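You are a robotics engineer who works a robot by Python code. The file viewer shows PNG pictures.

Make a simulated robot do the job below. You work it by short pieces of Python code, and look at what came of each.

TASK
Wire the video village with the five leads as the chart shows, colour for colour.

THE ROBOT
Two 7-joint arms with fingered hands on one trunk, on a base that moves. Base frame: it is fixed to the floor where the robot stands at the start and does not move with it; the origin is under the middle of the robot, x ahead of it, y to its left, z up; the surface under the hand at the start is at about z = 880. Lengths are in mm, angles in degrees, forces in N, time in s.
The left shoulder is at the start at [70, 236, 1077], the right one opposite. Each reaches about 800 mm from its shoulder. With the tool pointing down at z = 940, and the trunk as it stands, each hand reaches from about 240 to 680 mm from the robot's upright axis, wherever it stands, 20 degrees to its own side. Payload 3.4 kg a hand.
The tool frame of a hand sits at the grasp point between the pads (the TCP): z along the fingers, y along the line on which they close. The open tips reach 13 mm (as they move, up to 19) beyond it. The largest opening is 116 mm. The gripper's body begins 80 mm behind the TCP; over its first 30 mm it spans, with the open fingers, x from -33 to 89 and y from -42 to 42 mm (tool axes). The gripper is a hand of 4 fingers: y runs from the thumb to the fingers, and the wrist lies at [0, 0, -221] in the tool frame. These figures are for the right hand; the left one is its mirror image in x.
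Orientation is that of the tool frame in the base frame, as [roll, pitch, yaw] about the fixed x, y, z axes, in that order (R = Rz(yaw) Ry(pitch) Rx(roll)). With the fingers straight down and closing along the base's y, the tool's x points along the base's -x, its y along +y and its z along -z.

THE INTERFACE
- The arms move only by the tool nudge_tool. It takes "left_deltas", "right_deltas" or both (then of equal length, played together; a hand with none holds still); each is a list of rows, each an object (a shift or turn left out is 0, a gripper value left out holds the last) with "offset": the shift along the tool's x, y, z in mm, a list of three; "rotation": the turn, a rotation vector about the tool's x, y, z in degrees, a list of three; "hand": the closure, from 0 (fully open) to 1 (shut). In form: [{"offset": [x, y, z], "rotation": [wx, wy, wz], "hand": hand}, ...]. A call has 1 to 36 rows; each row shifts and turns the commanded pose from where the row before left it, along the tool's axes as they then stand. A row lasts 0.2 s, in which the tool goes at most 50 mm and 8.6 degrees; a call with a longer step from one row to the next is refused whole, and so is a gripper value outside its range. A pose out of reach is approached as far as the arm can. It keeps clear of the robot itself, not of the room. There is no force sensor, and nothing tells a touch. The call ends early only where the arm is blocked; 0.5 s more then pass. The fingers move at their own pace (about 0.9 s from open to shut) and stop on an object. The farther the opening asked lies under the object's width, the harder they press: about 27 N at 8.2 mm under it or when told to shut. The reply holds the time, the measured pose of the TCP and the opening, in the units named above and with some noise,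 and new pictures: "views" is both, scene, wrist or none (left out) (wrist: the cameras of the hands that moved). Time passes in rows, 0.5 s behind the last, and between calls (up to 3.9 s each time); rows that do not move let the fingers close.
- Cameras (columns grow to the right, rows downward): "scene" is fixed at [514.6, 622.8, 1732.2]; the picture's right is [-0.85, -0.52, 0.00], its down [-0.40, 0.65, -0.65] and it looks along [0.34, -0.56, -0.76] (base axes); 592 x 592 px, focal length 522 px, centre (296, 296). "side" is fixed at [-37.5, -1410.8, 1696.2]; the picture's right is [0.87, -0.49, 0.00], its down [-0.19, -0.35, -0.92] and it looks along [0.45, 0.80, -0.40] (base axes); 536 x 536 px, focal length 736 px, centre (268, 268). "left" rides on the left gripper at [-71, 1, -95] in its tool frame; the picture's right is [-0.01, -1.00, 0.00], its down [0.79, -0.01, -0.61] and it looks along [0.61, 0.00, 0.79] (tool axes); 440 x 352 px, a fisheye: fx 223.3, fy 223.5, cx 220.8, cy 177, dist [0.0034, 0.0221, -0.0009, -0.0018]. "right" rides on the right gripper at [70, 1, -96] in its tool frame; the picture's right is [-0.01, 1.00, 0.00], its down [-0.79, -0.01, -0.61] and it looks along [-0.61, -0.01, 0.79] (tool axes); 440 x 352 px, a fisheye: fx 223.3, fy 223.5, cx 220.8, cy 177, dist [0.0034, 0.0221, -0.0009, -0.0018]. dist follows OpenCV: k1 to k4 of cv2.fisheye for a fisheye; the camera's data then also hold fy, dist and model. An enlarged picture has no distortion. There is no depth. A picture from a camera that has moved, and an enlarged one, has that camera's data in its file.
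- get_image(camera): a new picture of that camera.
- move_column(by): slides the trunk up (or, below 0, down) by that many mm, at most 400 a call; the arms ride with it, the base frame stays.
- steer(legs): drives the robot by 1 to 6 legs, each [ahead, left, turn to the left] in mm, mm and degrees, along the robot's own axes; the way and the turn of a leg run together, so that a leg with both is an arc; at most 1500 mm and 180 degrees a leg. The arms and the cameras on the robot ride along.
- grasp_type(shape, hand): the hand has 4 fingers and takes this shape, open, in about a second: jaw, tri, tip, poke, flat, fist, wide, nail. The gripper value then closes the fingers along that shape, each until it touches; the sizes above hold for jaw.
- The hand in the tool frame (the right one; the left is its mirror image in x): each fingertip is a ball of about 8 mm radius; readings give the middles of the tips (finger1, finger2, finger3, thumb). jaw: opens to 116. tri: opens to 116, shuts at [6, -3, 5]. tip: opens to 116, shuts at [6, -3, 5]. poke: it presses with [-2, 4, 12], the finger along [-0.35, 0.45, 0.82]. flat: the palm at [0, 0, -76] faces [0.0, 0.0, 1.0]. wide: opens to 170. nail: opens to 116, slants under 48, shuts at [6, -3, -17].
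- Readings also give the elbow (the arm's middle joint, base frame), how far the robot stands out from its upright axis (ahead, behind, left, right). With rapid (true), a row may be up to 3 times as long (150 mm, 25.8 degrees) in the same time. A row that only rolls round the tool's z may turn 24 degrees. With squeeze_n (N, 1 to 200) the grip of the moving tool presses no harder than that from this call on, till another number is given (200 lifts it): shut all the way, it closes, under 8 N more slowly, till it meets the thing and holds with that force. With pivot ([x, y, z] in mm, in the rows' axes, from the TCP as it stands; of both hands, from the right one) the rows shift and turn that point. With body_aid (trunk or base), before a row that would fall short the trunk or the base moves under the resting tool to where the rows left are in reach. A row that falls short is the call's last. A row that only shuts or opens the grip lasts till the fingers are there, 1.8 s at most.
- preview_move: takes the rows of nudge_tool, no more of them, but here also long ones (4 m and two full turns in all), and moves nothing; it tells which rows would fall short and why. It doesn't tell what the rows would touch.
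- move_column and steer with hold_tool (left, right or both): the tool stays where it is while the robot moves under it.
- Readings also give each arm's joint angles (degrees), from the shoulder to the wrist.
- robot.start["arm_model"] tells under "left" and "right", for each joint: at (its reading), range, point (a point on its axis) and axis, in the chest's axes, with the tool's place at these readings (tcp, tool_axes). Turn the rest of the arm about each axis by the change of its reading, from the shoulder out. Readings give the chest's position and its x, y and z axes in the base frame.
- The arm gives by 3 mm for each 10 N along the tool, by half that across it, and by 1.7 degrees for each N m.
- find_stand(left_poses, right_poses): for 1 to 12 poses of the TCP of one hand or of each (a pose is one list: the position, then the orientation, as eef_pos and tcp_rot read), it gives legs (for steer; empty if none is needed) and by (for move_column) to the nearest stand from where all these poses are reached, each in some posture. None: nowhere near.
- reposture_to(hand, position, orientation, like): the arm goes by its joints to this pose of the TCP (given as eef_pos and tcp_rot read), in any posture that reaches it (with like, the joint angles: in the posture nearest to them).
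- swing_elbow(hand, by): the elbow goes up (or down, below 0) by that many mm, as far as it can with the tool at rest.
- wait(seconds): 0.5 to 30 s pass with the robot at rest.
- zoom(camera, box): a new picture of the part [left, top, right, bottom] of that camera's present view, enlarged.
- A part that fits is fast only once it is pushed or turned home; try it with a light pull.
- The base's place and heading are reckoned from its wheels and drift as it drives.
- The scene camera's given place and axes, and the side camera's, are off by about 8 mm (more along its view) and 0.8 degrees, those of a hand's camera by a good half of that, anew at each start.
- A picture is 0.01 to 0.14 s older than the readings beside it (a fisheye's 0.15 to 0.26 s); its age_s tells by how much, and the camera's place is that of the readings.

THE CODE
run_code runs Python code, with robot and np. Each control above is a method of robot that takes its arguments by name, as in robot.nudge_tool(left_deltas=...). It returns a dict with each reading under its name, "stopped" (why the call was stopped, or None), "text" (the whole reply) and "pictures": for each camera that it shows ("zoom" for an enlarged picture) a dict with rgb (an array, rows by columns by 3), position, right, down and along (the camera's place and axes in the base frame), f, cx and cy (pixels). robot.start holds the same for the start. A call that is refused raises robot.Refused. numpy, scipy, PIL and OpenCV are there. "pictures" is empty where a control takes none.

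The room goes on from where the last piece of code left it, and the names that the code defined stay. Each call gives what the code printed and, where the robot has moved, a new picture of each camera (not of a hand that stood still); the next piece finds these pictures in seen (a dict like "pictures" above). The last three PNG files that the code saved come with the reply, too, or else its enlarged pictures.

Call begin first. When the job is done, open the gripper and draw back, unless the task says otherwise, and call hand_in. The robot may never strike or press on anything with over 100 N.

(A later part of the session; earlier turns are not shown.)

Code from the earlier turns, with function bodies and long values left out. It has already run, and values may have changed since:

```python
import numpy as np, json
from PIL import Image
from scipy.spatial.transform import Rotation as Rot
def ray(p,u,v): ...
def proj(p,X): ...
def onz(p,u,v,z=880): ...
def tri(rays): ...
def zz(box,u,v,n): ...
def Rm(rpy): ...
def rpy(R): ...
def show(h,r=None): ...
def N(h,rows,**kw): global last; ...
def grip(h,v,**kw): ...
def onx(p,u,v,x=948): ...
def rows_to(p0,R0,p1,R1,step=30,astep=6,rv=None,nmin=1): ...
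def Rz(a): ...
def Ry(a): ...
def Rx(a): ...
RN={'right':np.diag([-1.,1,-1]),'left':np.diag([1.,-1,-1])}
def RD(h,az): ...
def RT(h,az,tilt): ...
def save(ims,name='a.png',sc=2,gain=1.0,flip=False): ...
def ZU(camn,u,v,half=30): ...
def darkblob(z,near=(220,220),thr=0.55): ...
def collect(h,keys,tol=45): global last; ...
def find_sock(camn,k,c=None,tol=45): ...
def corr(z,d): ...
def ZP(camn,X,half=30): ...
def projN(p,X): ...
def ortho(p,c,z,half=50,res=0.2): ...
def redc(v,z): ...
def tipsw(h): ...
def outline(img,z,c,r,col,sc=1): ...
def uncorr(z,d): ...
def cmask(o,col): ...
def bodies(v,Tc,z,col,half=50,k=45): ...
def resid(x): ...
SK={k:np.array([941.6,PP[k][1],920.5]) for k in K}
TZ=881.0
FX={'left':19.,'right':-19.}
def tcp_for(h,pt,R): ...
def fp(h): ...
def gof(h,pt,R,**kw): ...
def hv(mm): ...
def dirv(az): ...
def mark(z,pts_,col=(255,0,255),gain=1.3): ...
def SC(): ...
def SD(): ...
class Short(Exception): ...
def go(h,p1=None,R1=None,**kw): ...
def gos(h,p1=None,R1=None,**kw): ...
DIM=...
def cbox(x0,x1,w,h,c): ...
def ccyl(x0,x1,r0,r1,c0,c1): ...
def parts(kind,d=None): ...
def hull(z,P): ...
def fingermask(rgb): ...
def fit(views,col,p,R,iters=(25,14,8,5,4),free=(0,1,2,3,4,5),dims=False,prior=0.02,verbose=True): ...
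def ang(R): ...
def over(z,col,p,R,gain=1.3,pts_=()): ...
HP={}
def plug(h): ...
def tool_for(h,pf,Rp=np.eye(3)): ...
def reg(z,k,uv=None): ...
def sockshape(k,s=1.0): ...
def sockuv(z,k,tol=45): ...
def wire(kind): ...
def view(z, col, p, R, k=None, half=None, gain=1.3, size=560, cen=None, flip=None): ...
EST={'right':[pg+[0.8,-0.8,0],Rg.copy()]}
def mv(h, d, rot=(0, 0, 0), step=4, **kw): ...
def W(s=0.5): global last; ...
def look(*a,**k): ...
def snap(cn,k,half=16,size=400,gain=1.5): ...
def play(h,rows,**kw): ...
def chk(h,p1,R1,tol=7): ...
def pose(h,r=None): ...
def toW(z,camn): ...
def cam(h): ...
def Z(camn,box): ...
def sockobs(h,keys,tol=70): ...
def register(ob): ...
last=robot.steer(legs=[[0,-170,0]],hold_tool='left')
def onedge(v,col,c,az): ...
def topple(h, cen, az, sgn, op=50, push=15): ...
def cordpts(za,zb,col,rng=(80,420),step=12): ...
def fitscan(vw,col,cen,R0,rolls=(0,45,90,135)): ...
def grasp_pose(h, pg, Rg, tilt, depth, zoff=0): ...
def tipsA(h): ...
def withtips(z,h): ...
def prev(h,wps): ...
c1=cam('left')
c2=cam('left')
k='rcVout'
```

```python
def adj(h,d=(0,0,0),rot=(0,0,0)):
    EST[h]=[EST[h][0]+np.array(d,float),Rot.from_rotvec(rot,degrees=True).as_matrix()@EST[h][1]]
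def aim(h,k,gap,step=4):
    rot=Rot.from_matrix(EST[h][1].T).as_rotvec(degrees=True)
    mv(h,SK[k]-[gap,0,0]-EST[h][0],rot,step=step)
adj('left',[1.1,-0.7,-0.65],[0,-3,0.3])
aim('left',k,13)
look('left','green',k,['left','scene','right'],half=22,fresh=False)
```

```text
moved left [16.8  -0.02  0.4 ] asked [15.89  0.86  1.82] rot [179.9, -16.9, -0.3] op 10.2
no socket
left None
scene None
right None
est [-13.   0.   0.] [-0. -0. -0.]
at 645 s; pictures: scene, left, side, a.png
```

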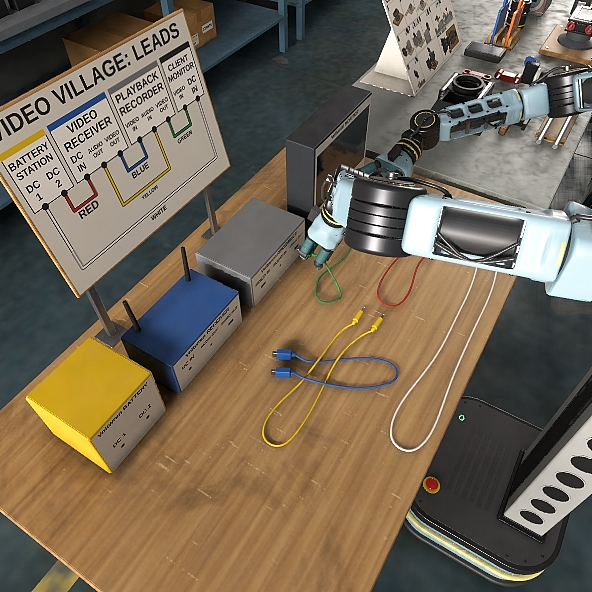

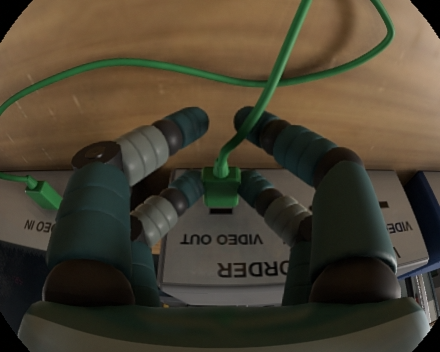

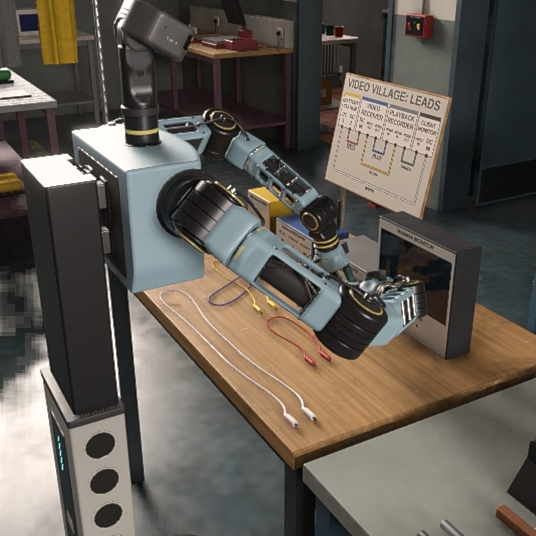

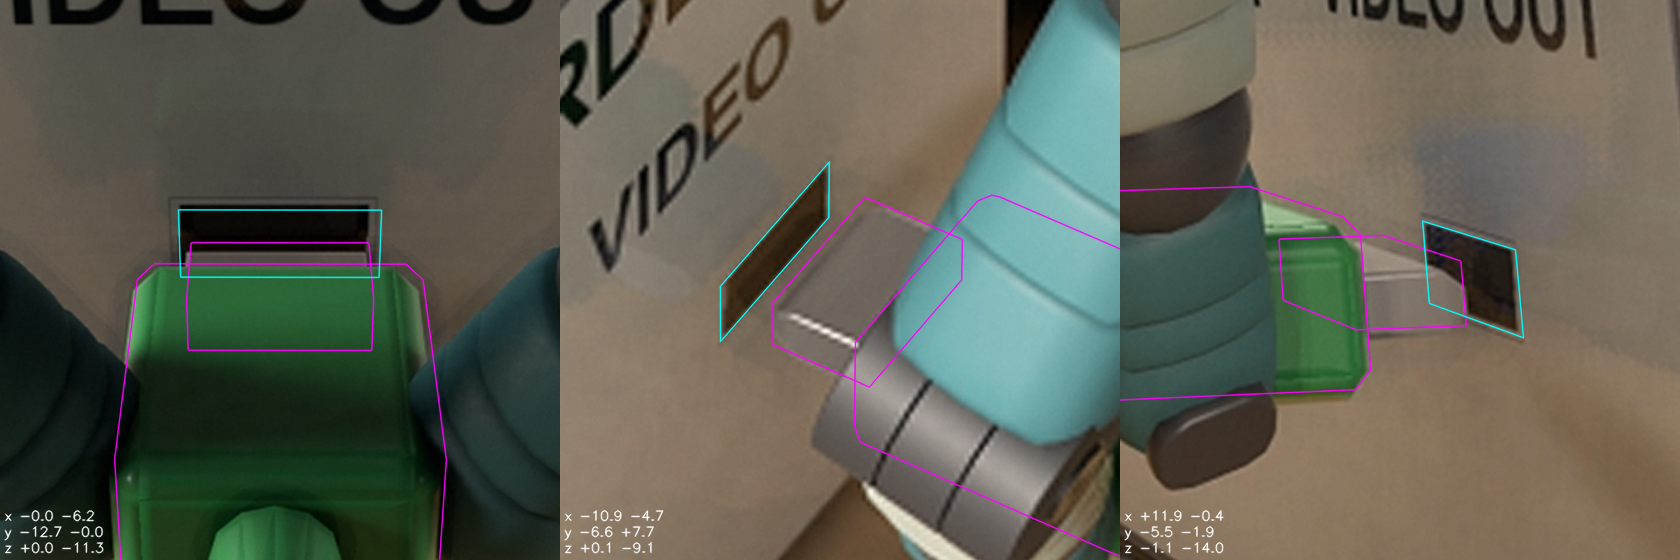

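```python
adj('left',[0,-0.3,-0.7])
aim('left',k,11);mv('left',[6.5,0,0],step=2)
look('left','green',k,['scene','right'],half=18,fresh=False,size=440)
```

```text
moved left [1.7 0.3 2.1] asked [2.  0.3 0.7] rot [179.9, -16.9, -0.3] op 10.2
moved left [ 4.3  -0.81 -0.3 ] asked [6.5 0.  0. ] rot [179.9, -16.9, -0.3] op 10.2
scene None
right None
est [-4.5  0.   0. ] [-0. -0. -0.]
at 648 s; pictures: scene, left, side, a.png
```

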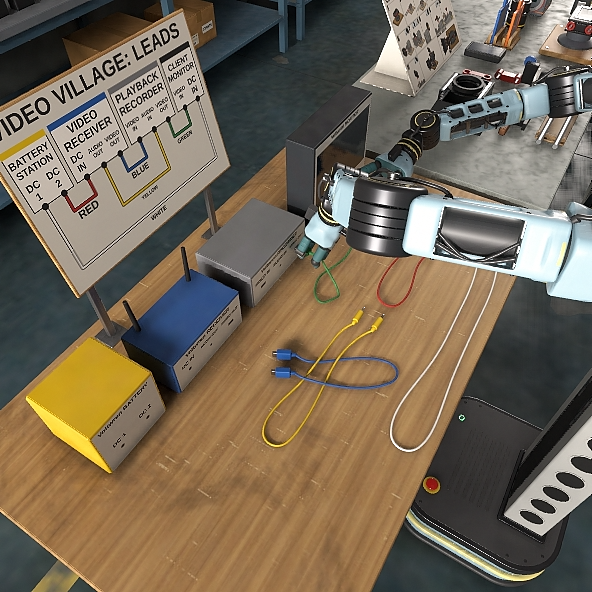

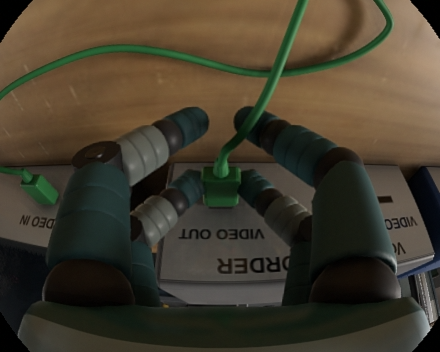

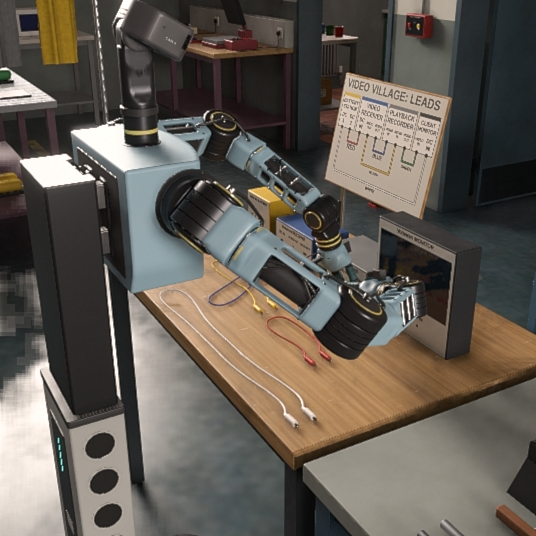

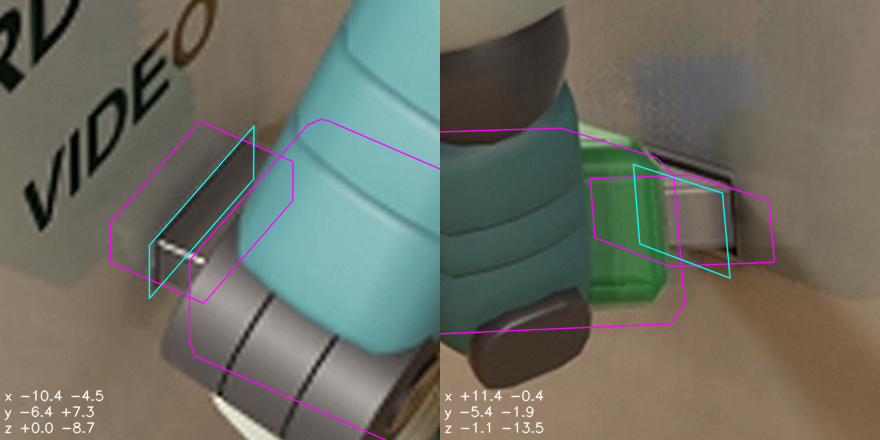

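```python
def home(h,k,gap,cn,over=3.3,pull=2.2):
    ims=[]
    for d,st in [(gap+0.5,1.5),(over-0.5,1.0),(-over-pull,1.5),(pull,1.2)]:
        mv(h,[d,0,0],step=st);W(0.7);ims.append(snap(cn,k,size=380))
    Image.fromarray(np.hstack(ims)).save('a.png')
home('left',k,5.5,'right')
```

```text
moved left [ 1.5  0.7 -0.7] asked [6. 0. 0.] rot [180.0, -16.8, -0.3] op 10.2
moved left [ 4.7   0.89 -0.2 ] asked [2.8 0.  0. ] rot [180.0, -16.8, -0.3] op 10.2
moved left [-0.4 -1.6 -0.5] asked [-5.5  0.   0. ] rot [179.9, -17.0, -0.4] op 10.2
moved left [ 0.3 -0.2  0.1] asked [2.2 0.  0. ] rot [179.8, -16.9, -0.3] op 10.2
at 656 s; pictures: scene, left, side, a.png
```

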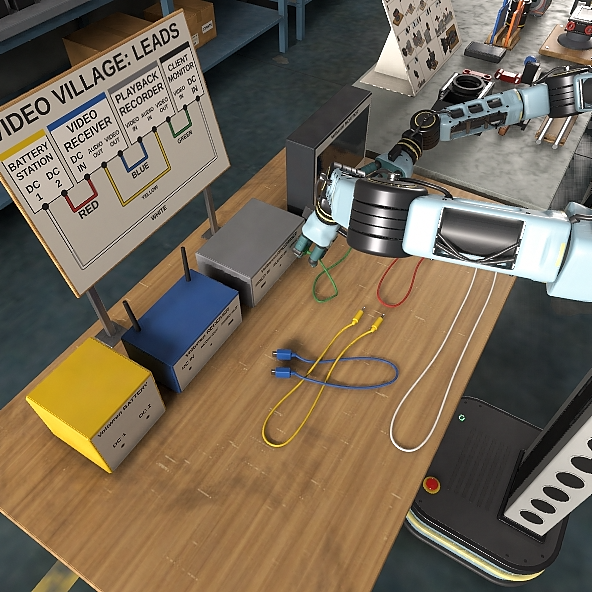

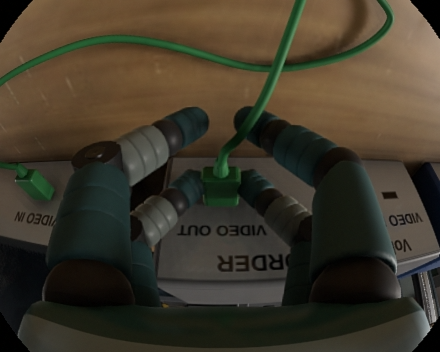

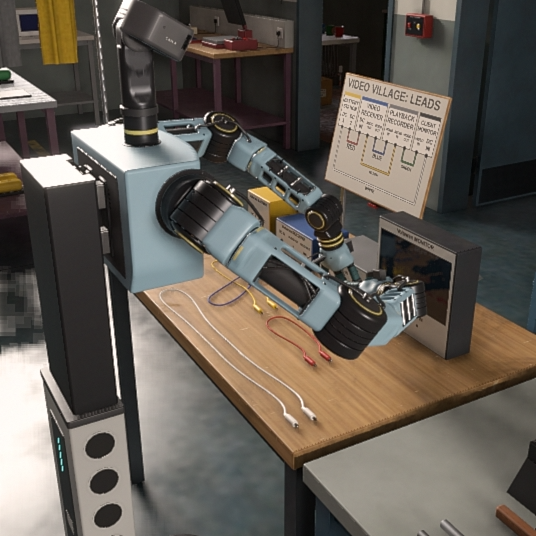

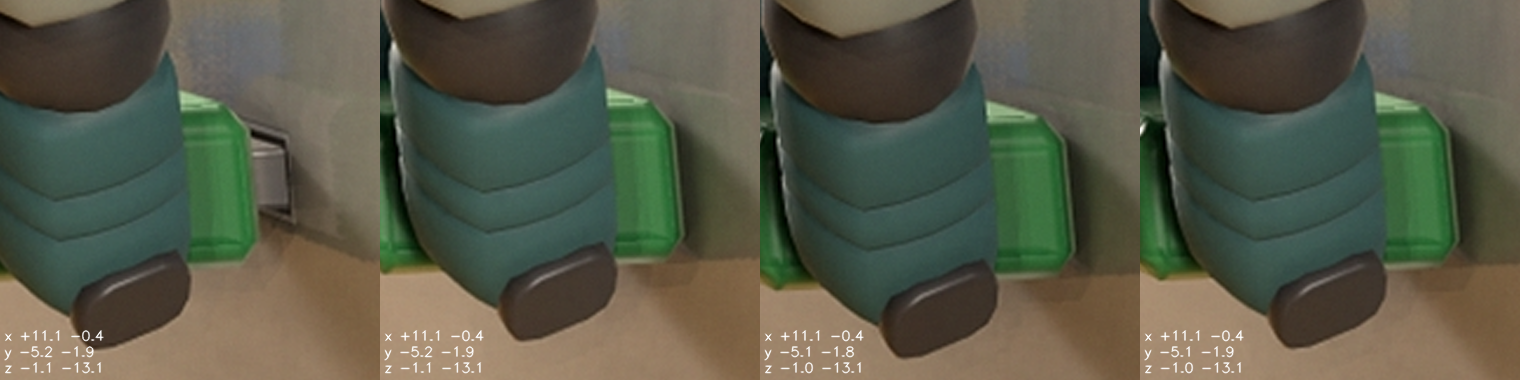

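```python
def release(h,k,op=60,cn=None):
    ws=[w for w in (16,24,32,40,50,60,70) if w<op]+[op]
    N(h,[{'hand':hv(w)} for w in ws]);W(0.7);EST.pop(h,None)
    mv(h,[-6,0,22],step=5);mv(h,[-25,0,40],step=12);W(0.5)
release('left',k,70)
save([cam('left'),snap('right',k,half=25,size=352),snap('scene',k,half=25,size=352)],sc=1.3)
go('right',[780,-400,1060],RT('right',80,30));go('right',[700,-480,1100],RT('right',40,0));show('right')
```

```text
moved left [-8.3   0.01 23.5 ] asked [-6.  0. 22.] rot [179.8, -17.0, -0.3] op 70.2
moved left [-24.3    0.63  40.3 ] asked [-25.   0.  40.] rot [179.8, -17.0, -0.3] op 70.2
right [699.7, -478.1, 1100.6] [179.9, -0.2, -139.6] op 34.6 J [77.9, 83.2, -72.1, 129.0, -87.4, 95.6, 95.3] elb [464.0, -675.9, 1295.7] stop None
at 669 s; pictures: scene, right, left, side, a.png
```

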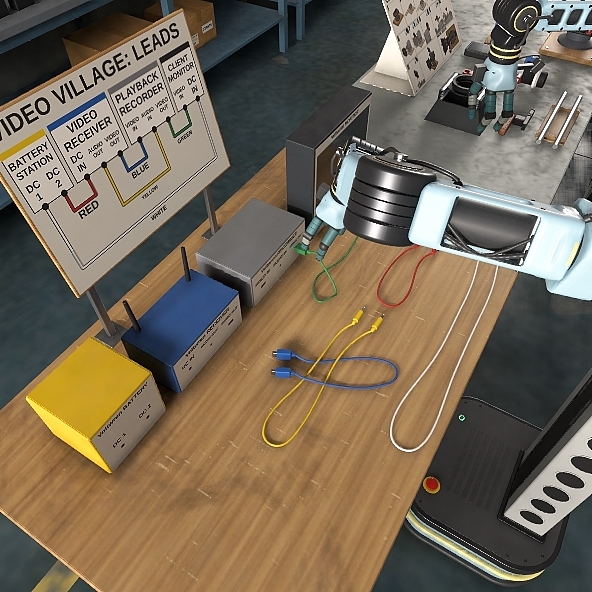

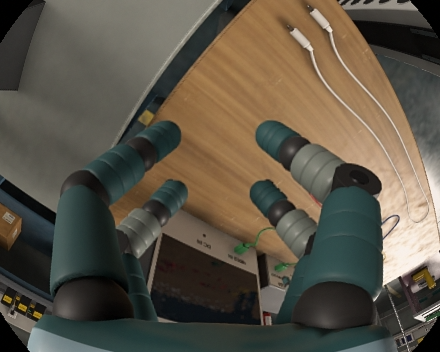

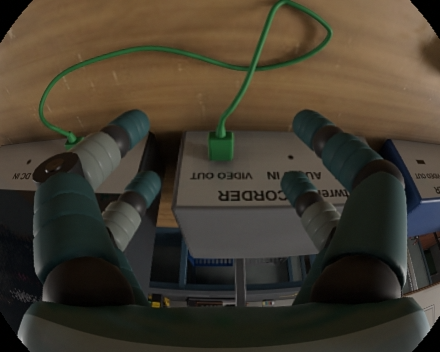

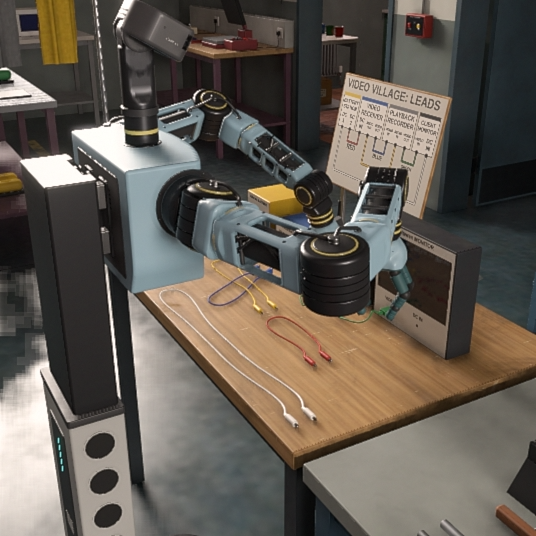

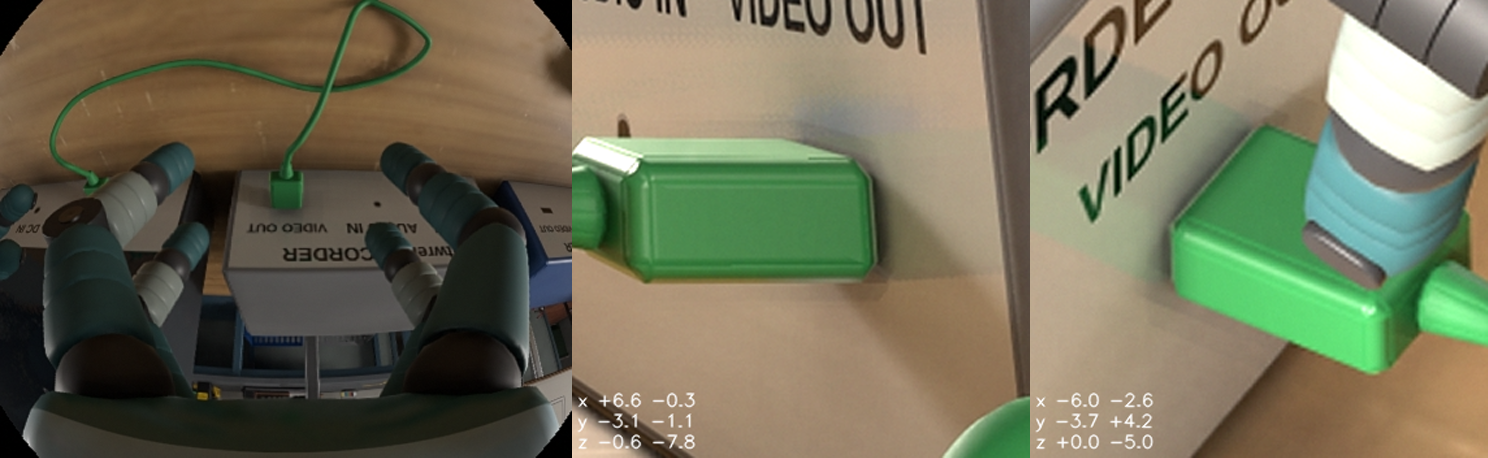

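```python
go('left',[780,-150,1030],RT('left',-40,0));
c0=np.array([686.7,-279,887.])
gof('left',c0+[0,4,50],RD('left',-90));grip('left',hv(24));show('left');W(0.7)
def lying(vw,col,c,az,dims=False,free=(0,1,5)):
    R=Rz(az); p=np.r_[c[:2],TZ+6]+14*dirv(az)
    return fit(vw,col,p,R,iters=(40,25,14,8,5,4),free=free,dims=dims)
z=ZP('left',c0,40);zd=ZP('side',c0,22)
pg,Rg=lying([z],'red',c0,-90,dims=True)
pg,Rg=lying([z],'red',c0,-90)
save([view(v,'red',pg,Rg,half=30,cen=pg-13*Rg[:,0],size=440) for v in (z,zd)],sc=1)
```

```text
left [686.6, -254.1, 942.1] [180.0, 0.1, -89.9] op 23.2 J [91.0, -3.8, -115.1, 90.9, 90.7, -64.9, -85.5] elb [676.4, 23.1, 1292.3] stop None
red front [ 683.16 -290.45  887.  ] az -89.3 pitch(up) 0.0 roll 0.0 n [120] rms 0.12 {'L': np.float64(26.345233610010755), 'W': np.float64(11.4741521267544), 'H': np.float64(12.0), 'tl': 9, 'tw': 5.5, 'th': 5.5}
red front [ 683.15 -290.39  887.  ] az -89.3 pitch(up) 0.0 roll 0.0 n [139] rms 0.10
at 675 s; pictures: scene, left, side, a.png
```

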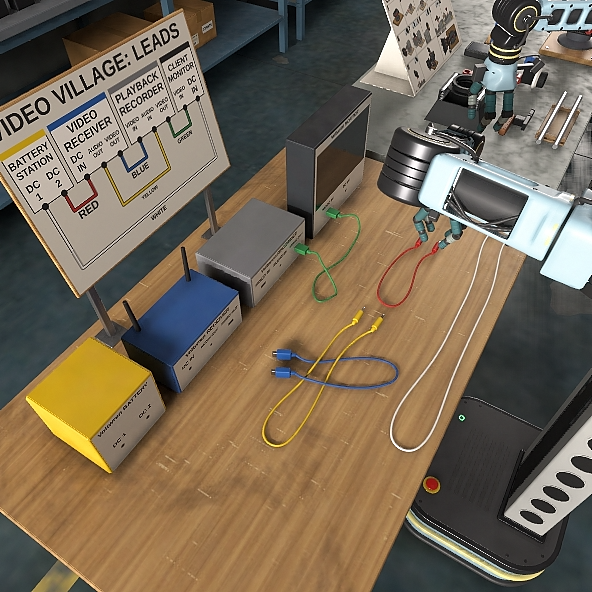

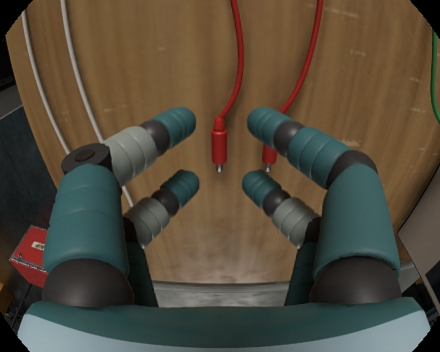

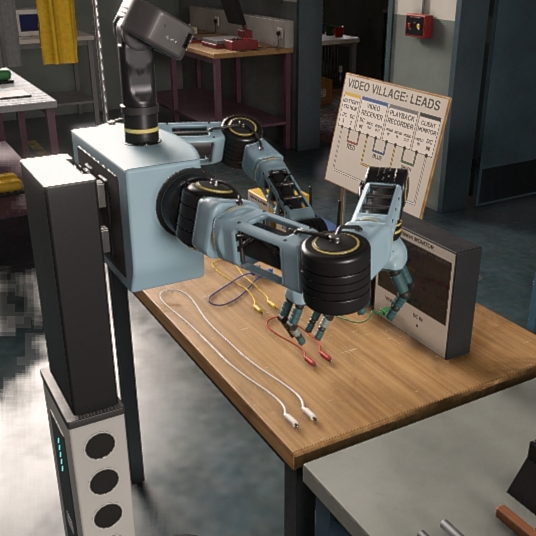

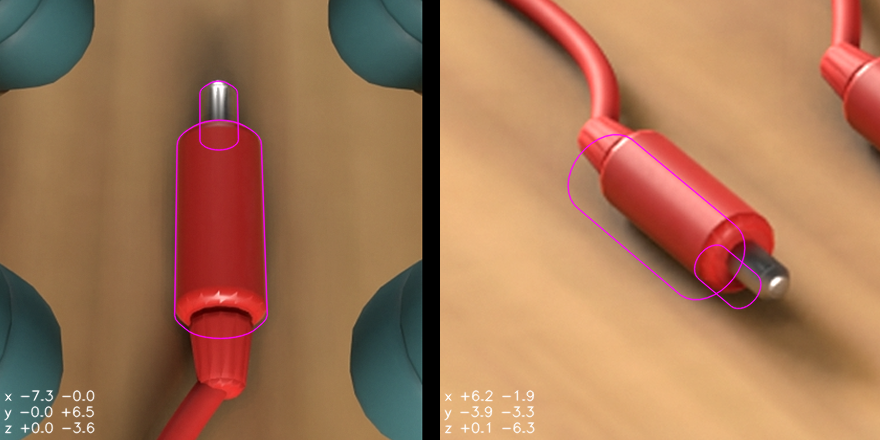

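```python
DIM['dc'].update(L=27,W=11.8,H=11.8)
def pick(h,col,pg,az,depth=18.5,zc=TZ+8.7,close=3,lat=0):
    g=np.r_[pg[:2],zc]-depth*dirv(az)+lat*dirv(az+90)
    gof(h,g+[0,0,18],RD(h,az),step=10);W(0.5)
    gof(h,g,RD(h,az),step=5);print('fp',fp(h),'want',g);W(0.5)
    z0=ZP(h,g,50)
    N(h,[{'hand':hv(w)} for w in (20,17,14,12,10,8,6,close)],squeeze_n=200);W(1.0);print(last[h+'_opening'],last[h+'_fingertips'])
    z1=ZP(h,g,50)
    mv(h,[0,0,24],step=6);W(0.7);z2=ZP(h,fp(h),50);print(last[h+'_opening'],last[h+'_fingertips'])
    save([z0,z1,z2],sc=1,flip=True,gain=1.3)
    p,R=pose(h); HP[h]=(np.array([FX[h],0,6.])+RN[h].T@np.array([depth,0,0]),RN[h].T.copy())
pick('left','red',pg,-89.3,lat=0.7)
```

```text
fp [ 683.6  -271.15  889.63] want [ 683.62 -271.88  889.7 ]
9.8 [[-18.9, 3.5, 2.1], [19.4, 9.7, 3.3], [19.6, -10.2, 3.2], [-19.4, -9.0, 2.9]]
moved left [ 1.4  0.4 24.7] asked [ 0.  0. 24.] rot [179.9, -0.1, -89.2] op 2.8
2.5 [[-19.2, 8.9, 5.5], [19.1, 9.9, 5.0], [19.5, -9.9, 5.6], [-18.9, -9.7, 5.1]]
at 691 s; pictures: scene, left, side, a.png
```

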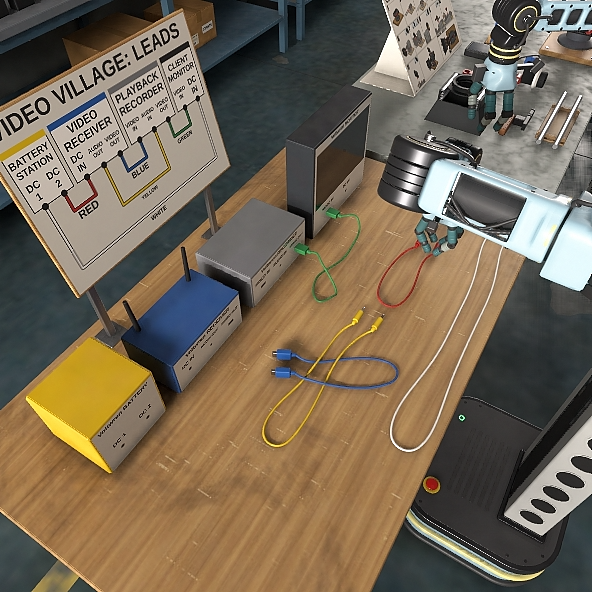

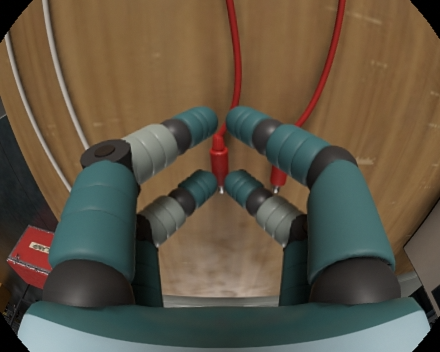

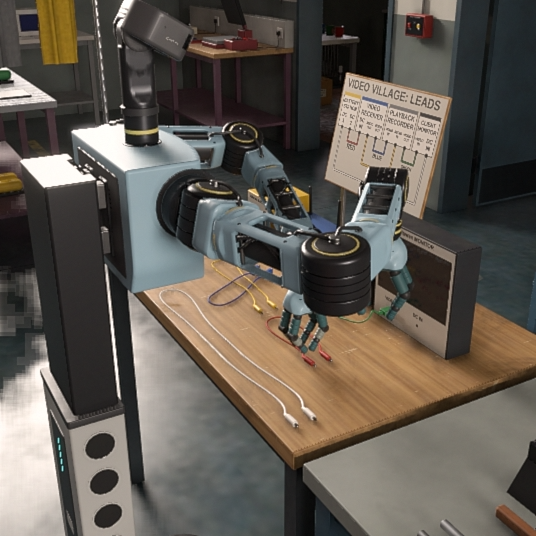

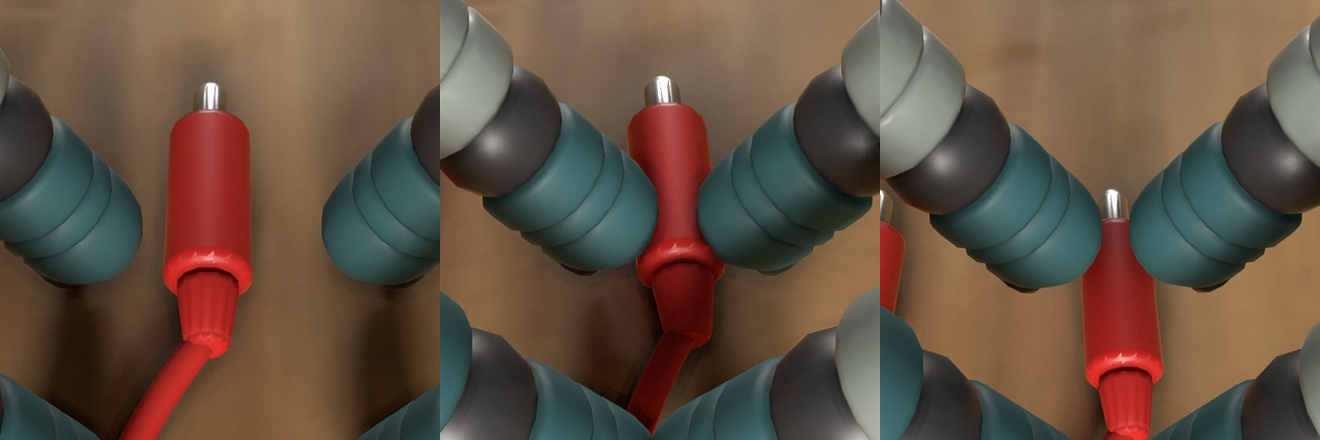

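```python
grip('left',hv(22));gof('left',np.r_[pg[:2],TZ+40]+[0,14,0],RD('left',-89.3));W(0.7)
z=ZP('left',c0,40);pg,Rg=lying([z],'red',pg+[0,14,0],-90);az=ang(Rg)[0]
g=np.r_[pg[:2],TZ+12]-17.5*dirv(az)
gof('left',g,RD('left',az),step=5);print(fp('left'))
for i in range(5):
    N('left',[{'offset':[0,0,1.7]},{}]);print(fp('left'),[t[2] for t in last['left_fingertips']])
W(0.5);z0=ZP('left',g,50);zd=ZP('side',g,22)
save([z0['rgb'][::-1,::-1],zd],sc=1,gain=1.3)
```

```text
red front [ 683.37 -292.07  887.  ] az -85.6 pitch(up) 0.0 roll 0.0 n [145] rms 0.17 
[ 681.16 -273.96  893.57]
[ 681.66 -275.06  891.17] [4.7, 4.9, 4.1, 5.2]
[ 681.36 -274.36  889.07] [4.7, 4.9, 4.1, 5.2]
[ 681.16 -274.57  888.8 ] [4.7, 4.9, 4.1, 5.2]
[ 681.25 -274.58  888.63] [4.7, 4.0, 4.1, 5.2]
[ 680.33 -275.28  889.07] [4.7, 5.0, 4.1, 5.2]
at 699 s; pictures: scene, left, side, a.png
```

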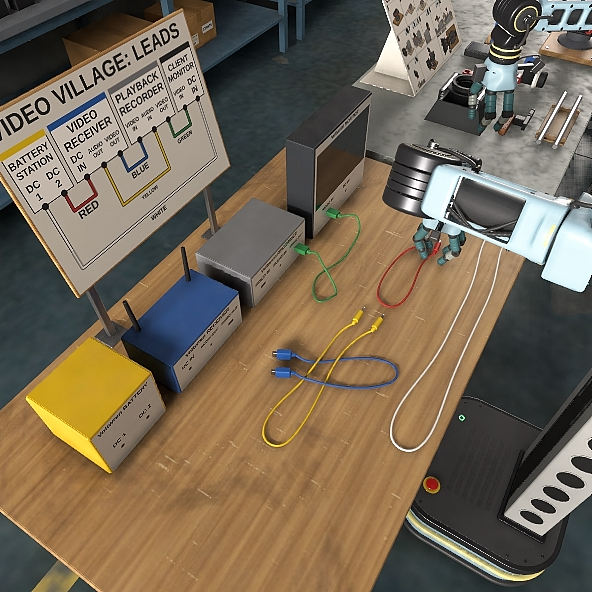

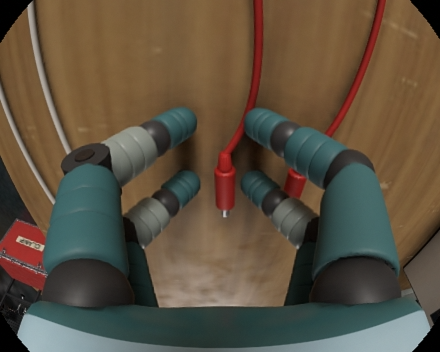

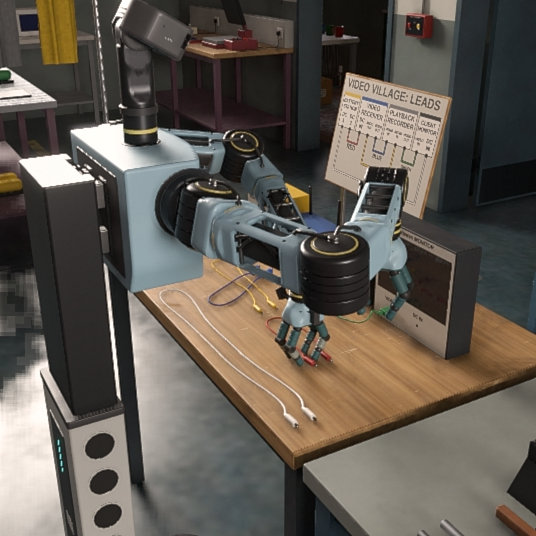

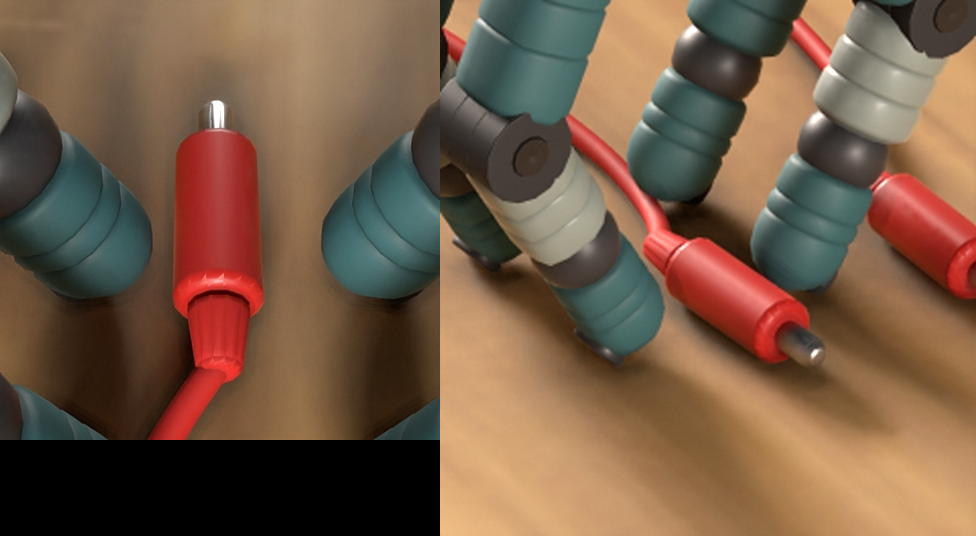

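```python
N('left',[{'offset':[0,0,-4]},{'offset':[0,-2.2,0]},{'offset':[0,0,4]},{}])
N('left',[{'hand':hv(w)} for w in (17,14,12,10,8,6,3)],squeeze_n=8);W(1.5);print(last['left_opening'],last['left_fingertips'],fp('left'))
z1=ZP('left',g,50);zd1=ZP('side',g,22)
mv('left',[0,0,24],step=4);W(0.7);z2=ZP('left',fp('left'),50);print(last['left_opening'],last['left_fingertips'])
zd2=ZP('side',fp('left'),22)
save([z1['rgb'][::-1,::-1],zd1,z2['rgb'][::-1,::-1],zd2],sc=0.9,gain=1.3)
```

```text
10.3 [[-19.2, 5.5, 1.7], [19.6, 11.8, 3.1], [19.7, -11.2, 1.9], [-17.8, -8.1, 2.5]] [ 684.88 -274.7   887.03]
moved left [-1.9  0.7 20. ] asked [ 0.  0. 24.] rot [-180.0, 0.3, -85.8] op 8.7
8.7 [[-18.6, 4.3, 1.1], [19.6, 10.6, 4.0], [19.9, -11.4, 3.7], [-17.8, -8.1, 2.5]]
at 710 s; pictures: scene, left, side, a.png
```

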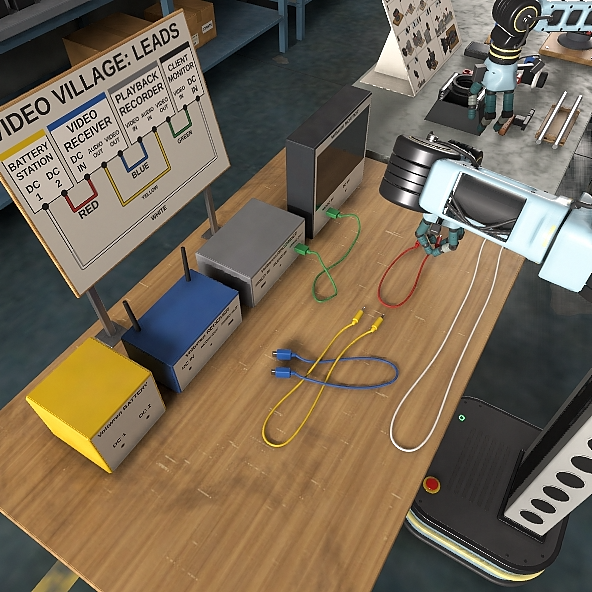

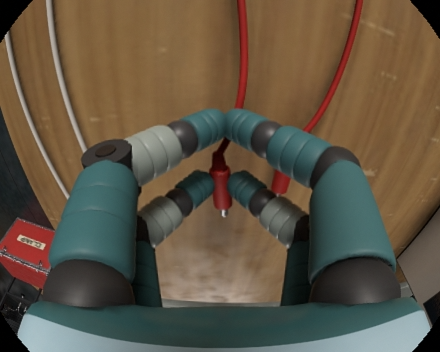

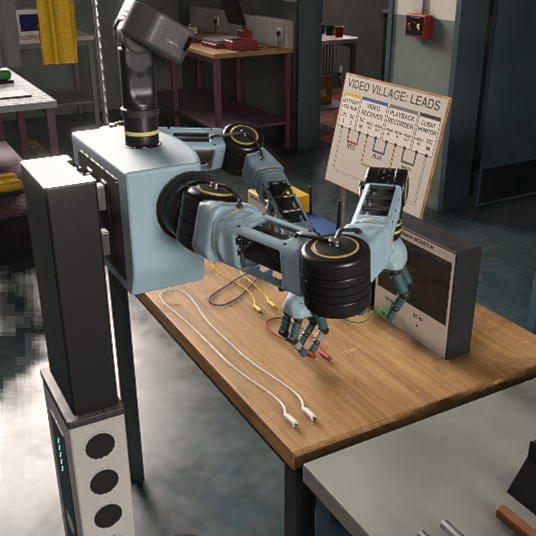

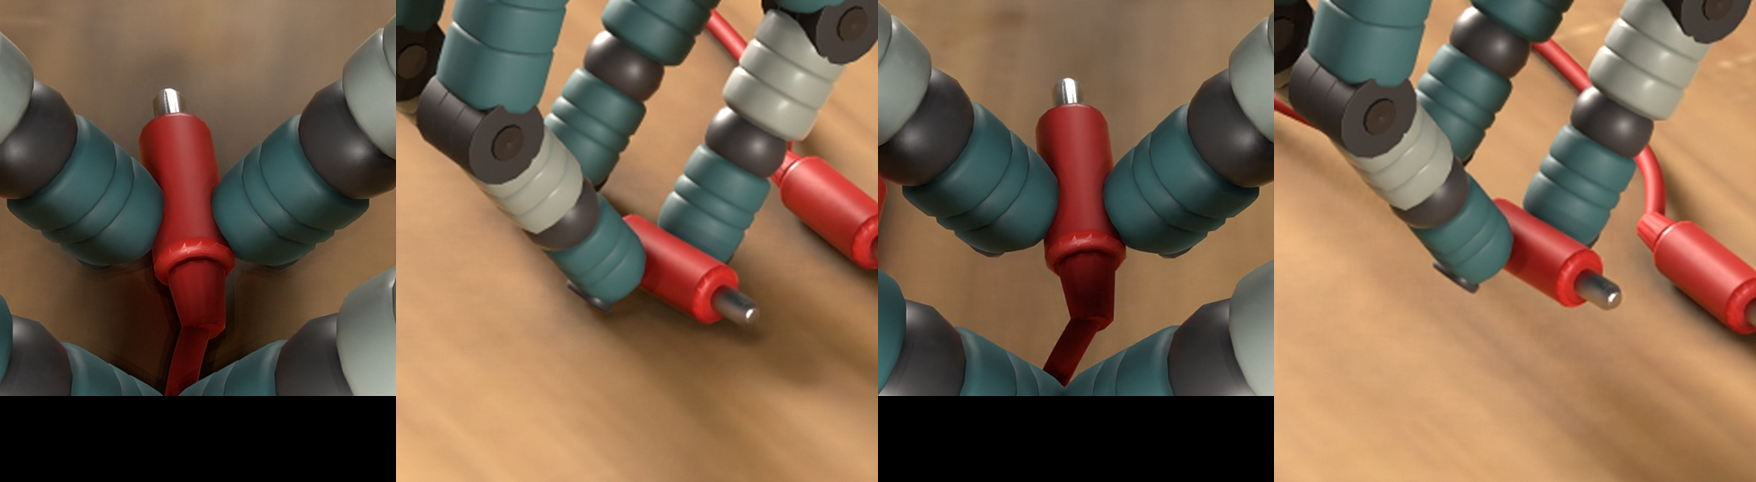

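```python
mv('left',[0,0,25],step=8)
go('right',[700,-450,1020],RT('right',90,25));go('right',[685,-385,965],RT('right',90,50),step=15);show('right');W(0.7)
q=fp('left');ims=[ZP('right',q,30)]
for sq in (14,200):
    N('left',[{'hand':hv(3)},{},{}],squeeze_n=sq);W(1.5);print(last['left_opening'],last['left_fingertips']);ims.append(ZP('right',q,30))
save(ims,sc=1.1,flip=True,gain=1.3)
```

```text
moved left [-1.1 -1.  24.1] asked [ 0.  0. 25.] rot [180.0, 0.3, -85.6] op 8.7
right [685.7, -381.4, 965.0] [179.8, 50.1, -90.1] op 34.6 J [55.3, 83.7, -89.7, 113.1, -47.6, 46.0, -4.7] elb [453.9, -674.6, 1264.9] stop None
7.4 [[-18.6, 4.3, 1.1], [18.4, 10.1, 4.3], [19.4, -10.4, 4.6], [-17.8, -7.3, 1.8]]
7.6 [[-18.6, 4.3, 1.1], [18.4, 10.1, 4.3], [19.4, -10.4, 4.6], [-17.8, -7.3, 1.8]]
at 726 s; pictures: scene, right, left, side, a.png
```

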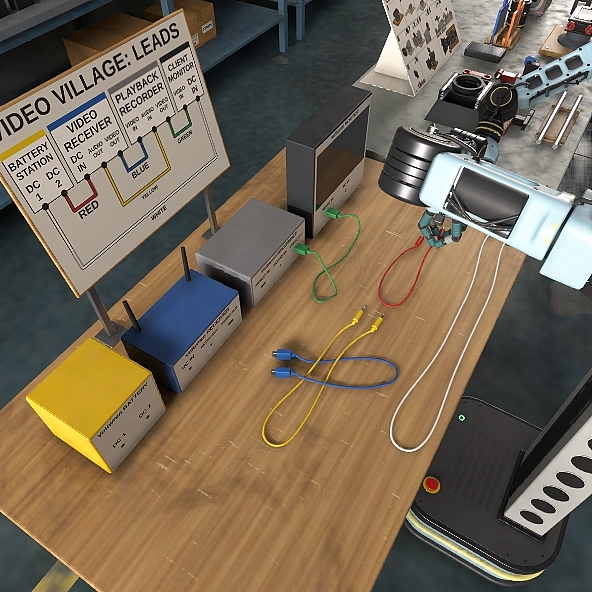

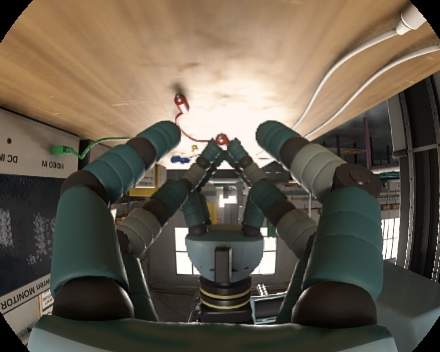

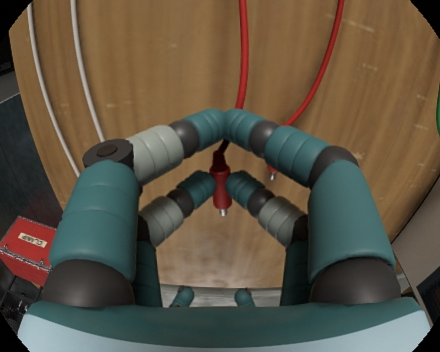

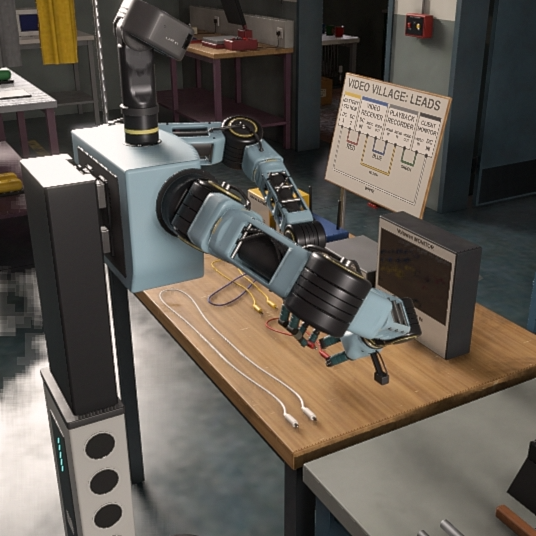

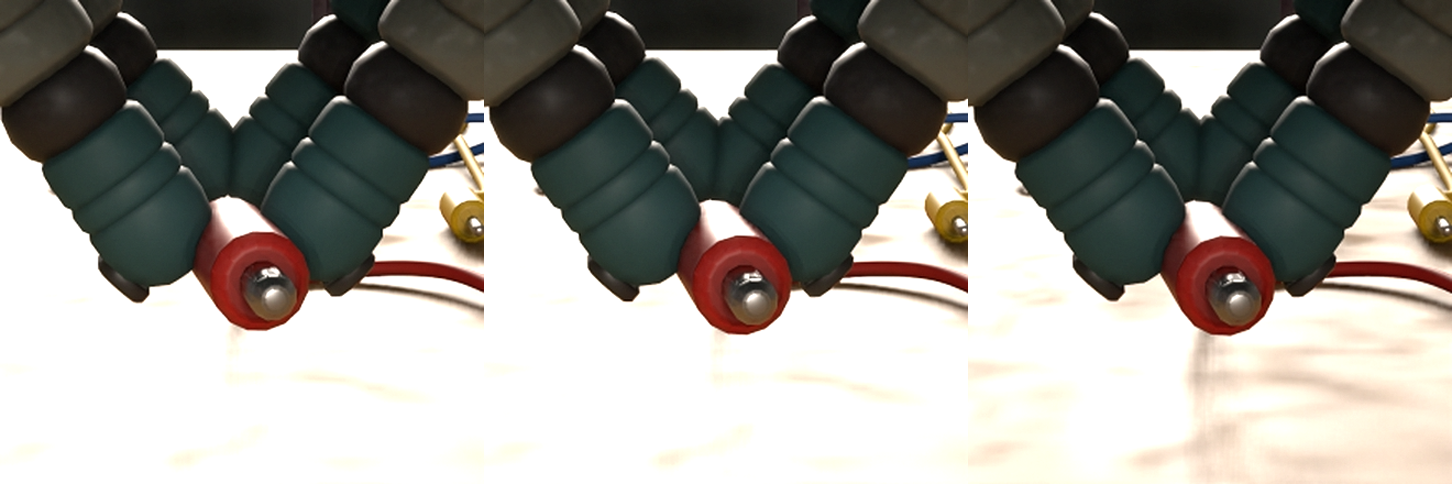

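```python
N('left',[{}],squeeze_n=14)
HP['left']=(np.array([19.,0,7.])+RN['left'].T@np.array([18.5,0,0]),RN['left'].T.copy())
go('right',[700,-480,1020],RT('right',90,25));go('right',[680,-560,1100],RT('right',50,0));show('right')
gos('left',[690,-220,1100],RT('left',-80,0),n=14)
gos('left',[720,-200,1270],RT('left',-50,25),n=18);show('left')
gos('left',[745,-220,1400],RT('left',-30,45),n=24);show('left');W(3)
save([ZP('side',[720,-220,1100],150),cam('right')],sc=1.2)
```

```text
right [679.2, -558.6, 1101.1] [-179.6, -0.1, -129.8] op 34.6 J [70.9, 98.1, -66.5, 127.0, -85.6, 91.8, 69.4] elb [400.1, -679.3, 1312.2] stop None
left [719.1, -197.7, 1268.9] [-179.8, -25.0, -49.8] op 6.9 J [122.9, 29.1, -88.4, 114.9, 107.8, -73.8, -50.8] elb [617.1, 177.4, 1436.1] stop None
left [746.1, -218.7, 1400.4] [179.6, -44.8, -29.8] op 6.9 J [137.2, 25.2, -85.0, 107.1, 100.6, -74.9, -29.7] elb [580.8, 159.9, 1488.9] stop None
at 749 s; pictures: scene, right, left, side, a.png
```

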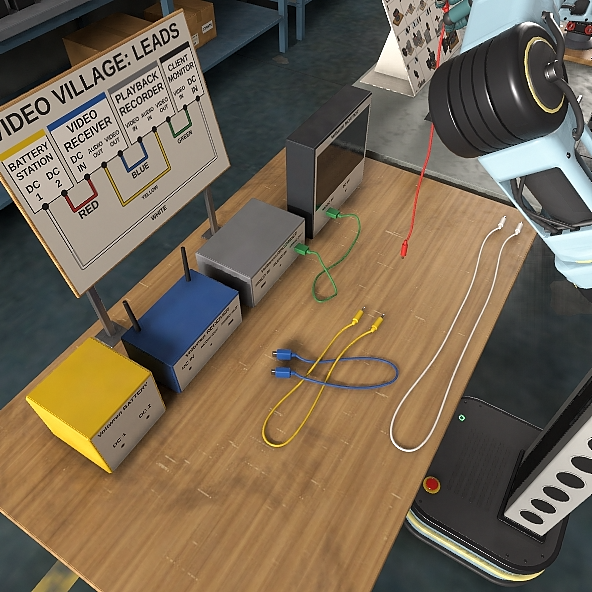

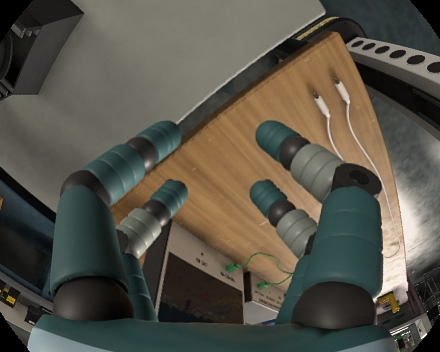

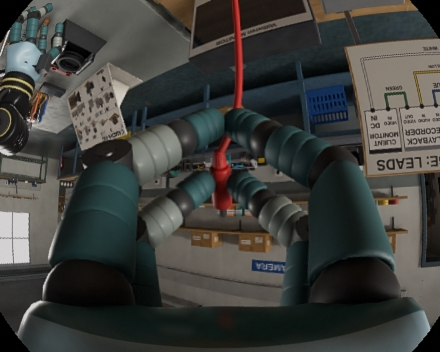

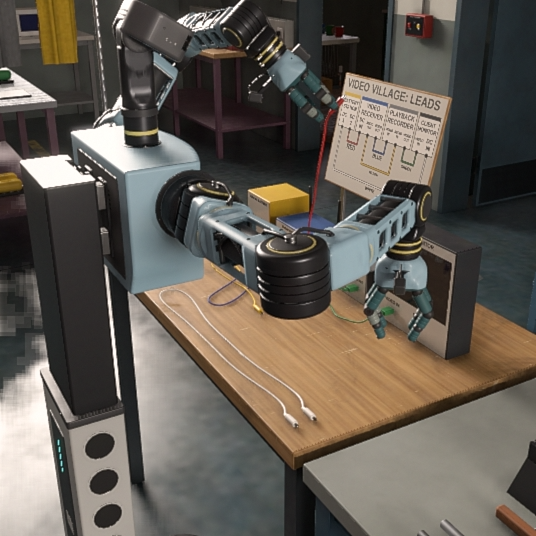

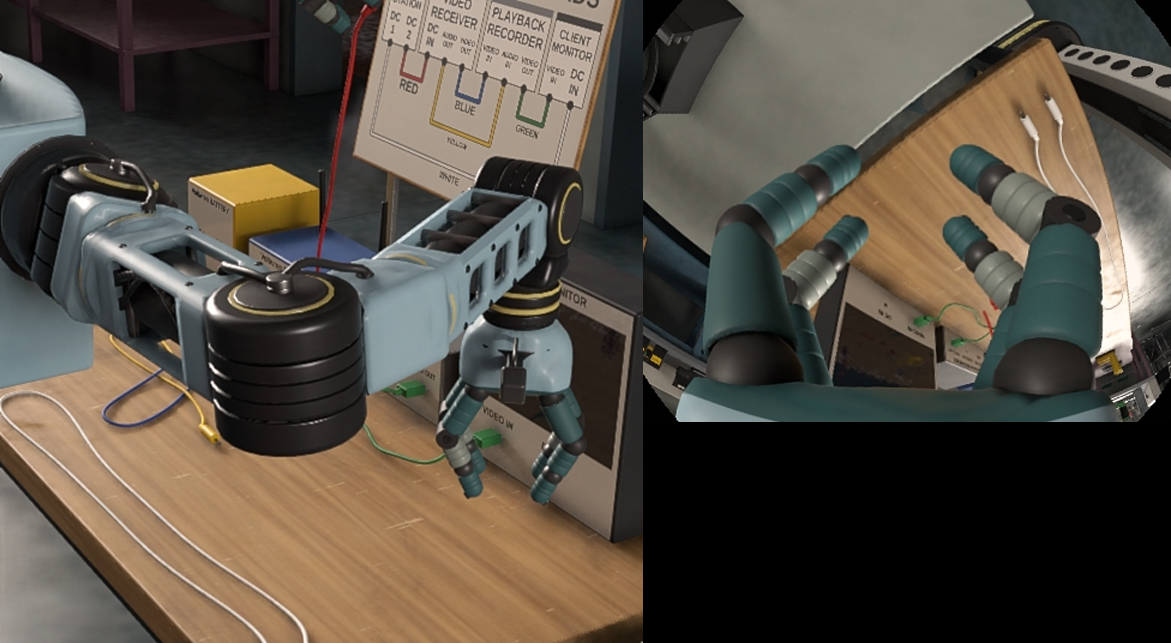

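```python
o,d=ray(SC(),403,258);print([o+d*(z_-o[2])/d[2] for z_ in (900,930,960)])
gos('left',[745,-100,1435],RT('left',-15,45),n=24)
gos('left',[745,20,1435],RT('left',0,45),n=24);show('left')
last=robot.steer(legs=[[0,300,0]]);print(last['stopped'],last['robot x, y, heading']);W(4);show('left');show('right')
go('right',[760,-60,1050],RT('right',30,10));
ob=sockobs('right',['rcA','rcVin','rxV','rxA','rxDC','monDC','DC1','DC2'],tol=90)
```

```text
[array([ 733.66, -197.12,  900.  ]), array([ 725.69, -167.78,  930.  ]), array([ 717.72, -138.44,  960.  ])]
left [743.7, 19.5, 1436.5] [-179.9, -45.2, 0.0] op 6.9 J [147.3, 55.5, -88.4, 117.8, 101.4, -96.9, -26.9] elb [501.5, 277.6, 1451.4] stop None
None [337.4, 120.9, 0.4]
left [742.8, 315.7, 1435.9] [-179.8, -45.2, 0.2] op 6.9 J [147.3, 55.5, -88.4, 117.8, 101.4, -96.9, -26.9] elb [501.9, 573.9, 1446.4] stop None
right [680.5, -263.9, 1099.7] [-179.6, -0.1, -129.7] op 34.6 J [74.3, 97.8, -70.2, 126.8, -86.2, 92.0, 69.2] elb [398.7, -386.6, 1312.0] stop None
[('rcVin', [-2.6, -1.2])]
at 777 s; pictures: scene, right, left, side, 1017_zoom.png, 1018_zoom.png, 1019_zoom.png
```

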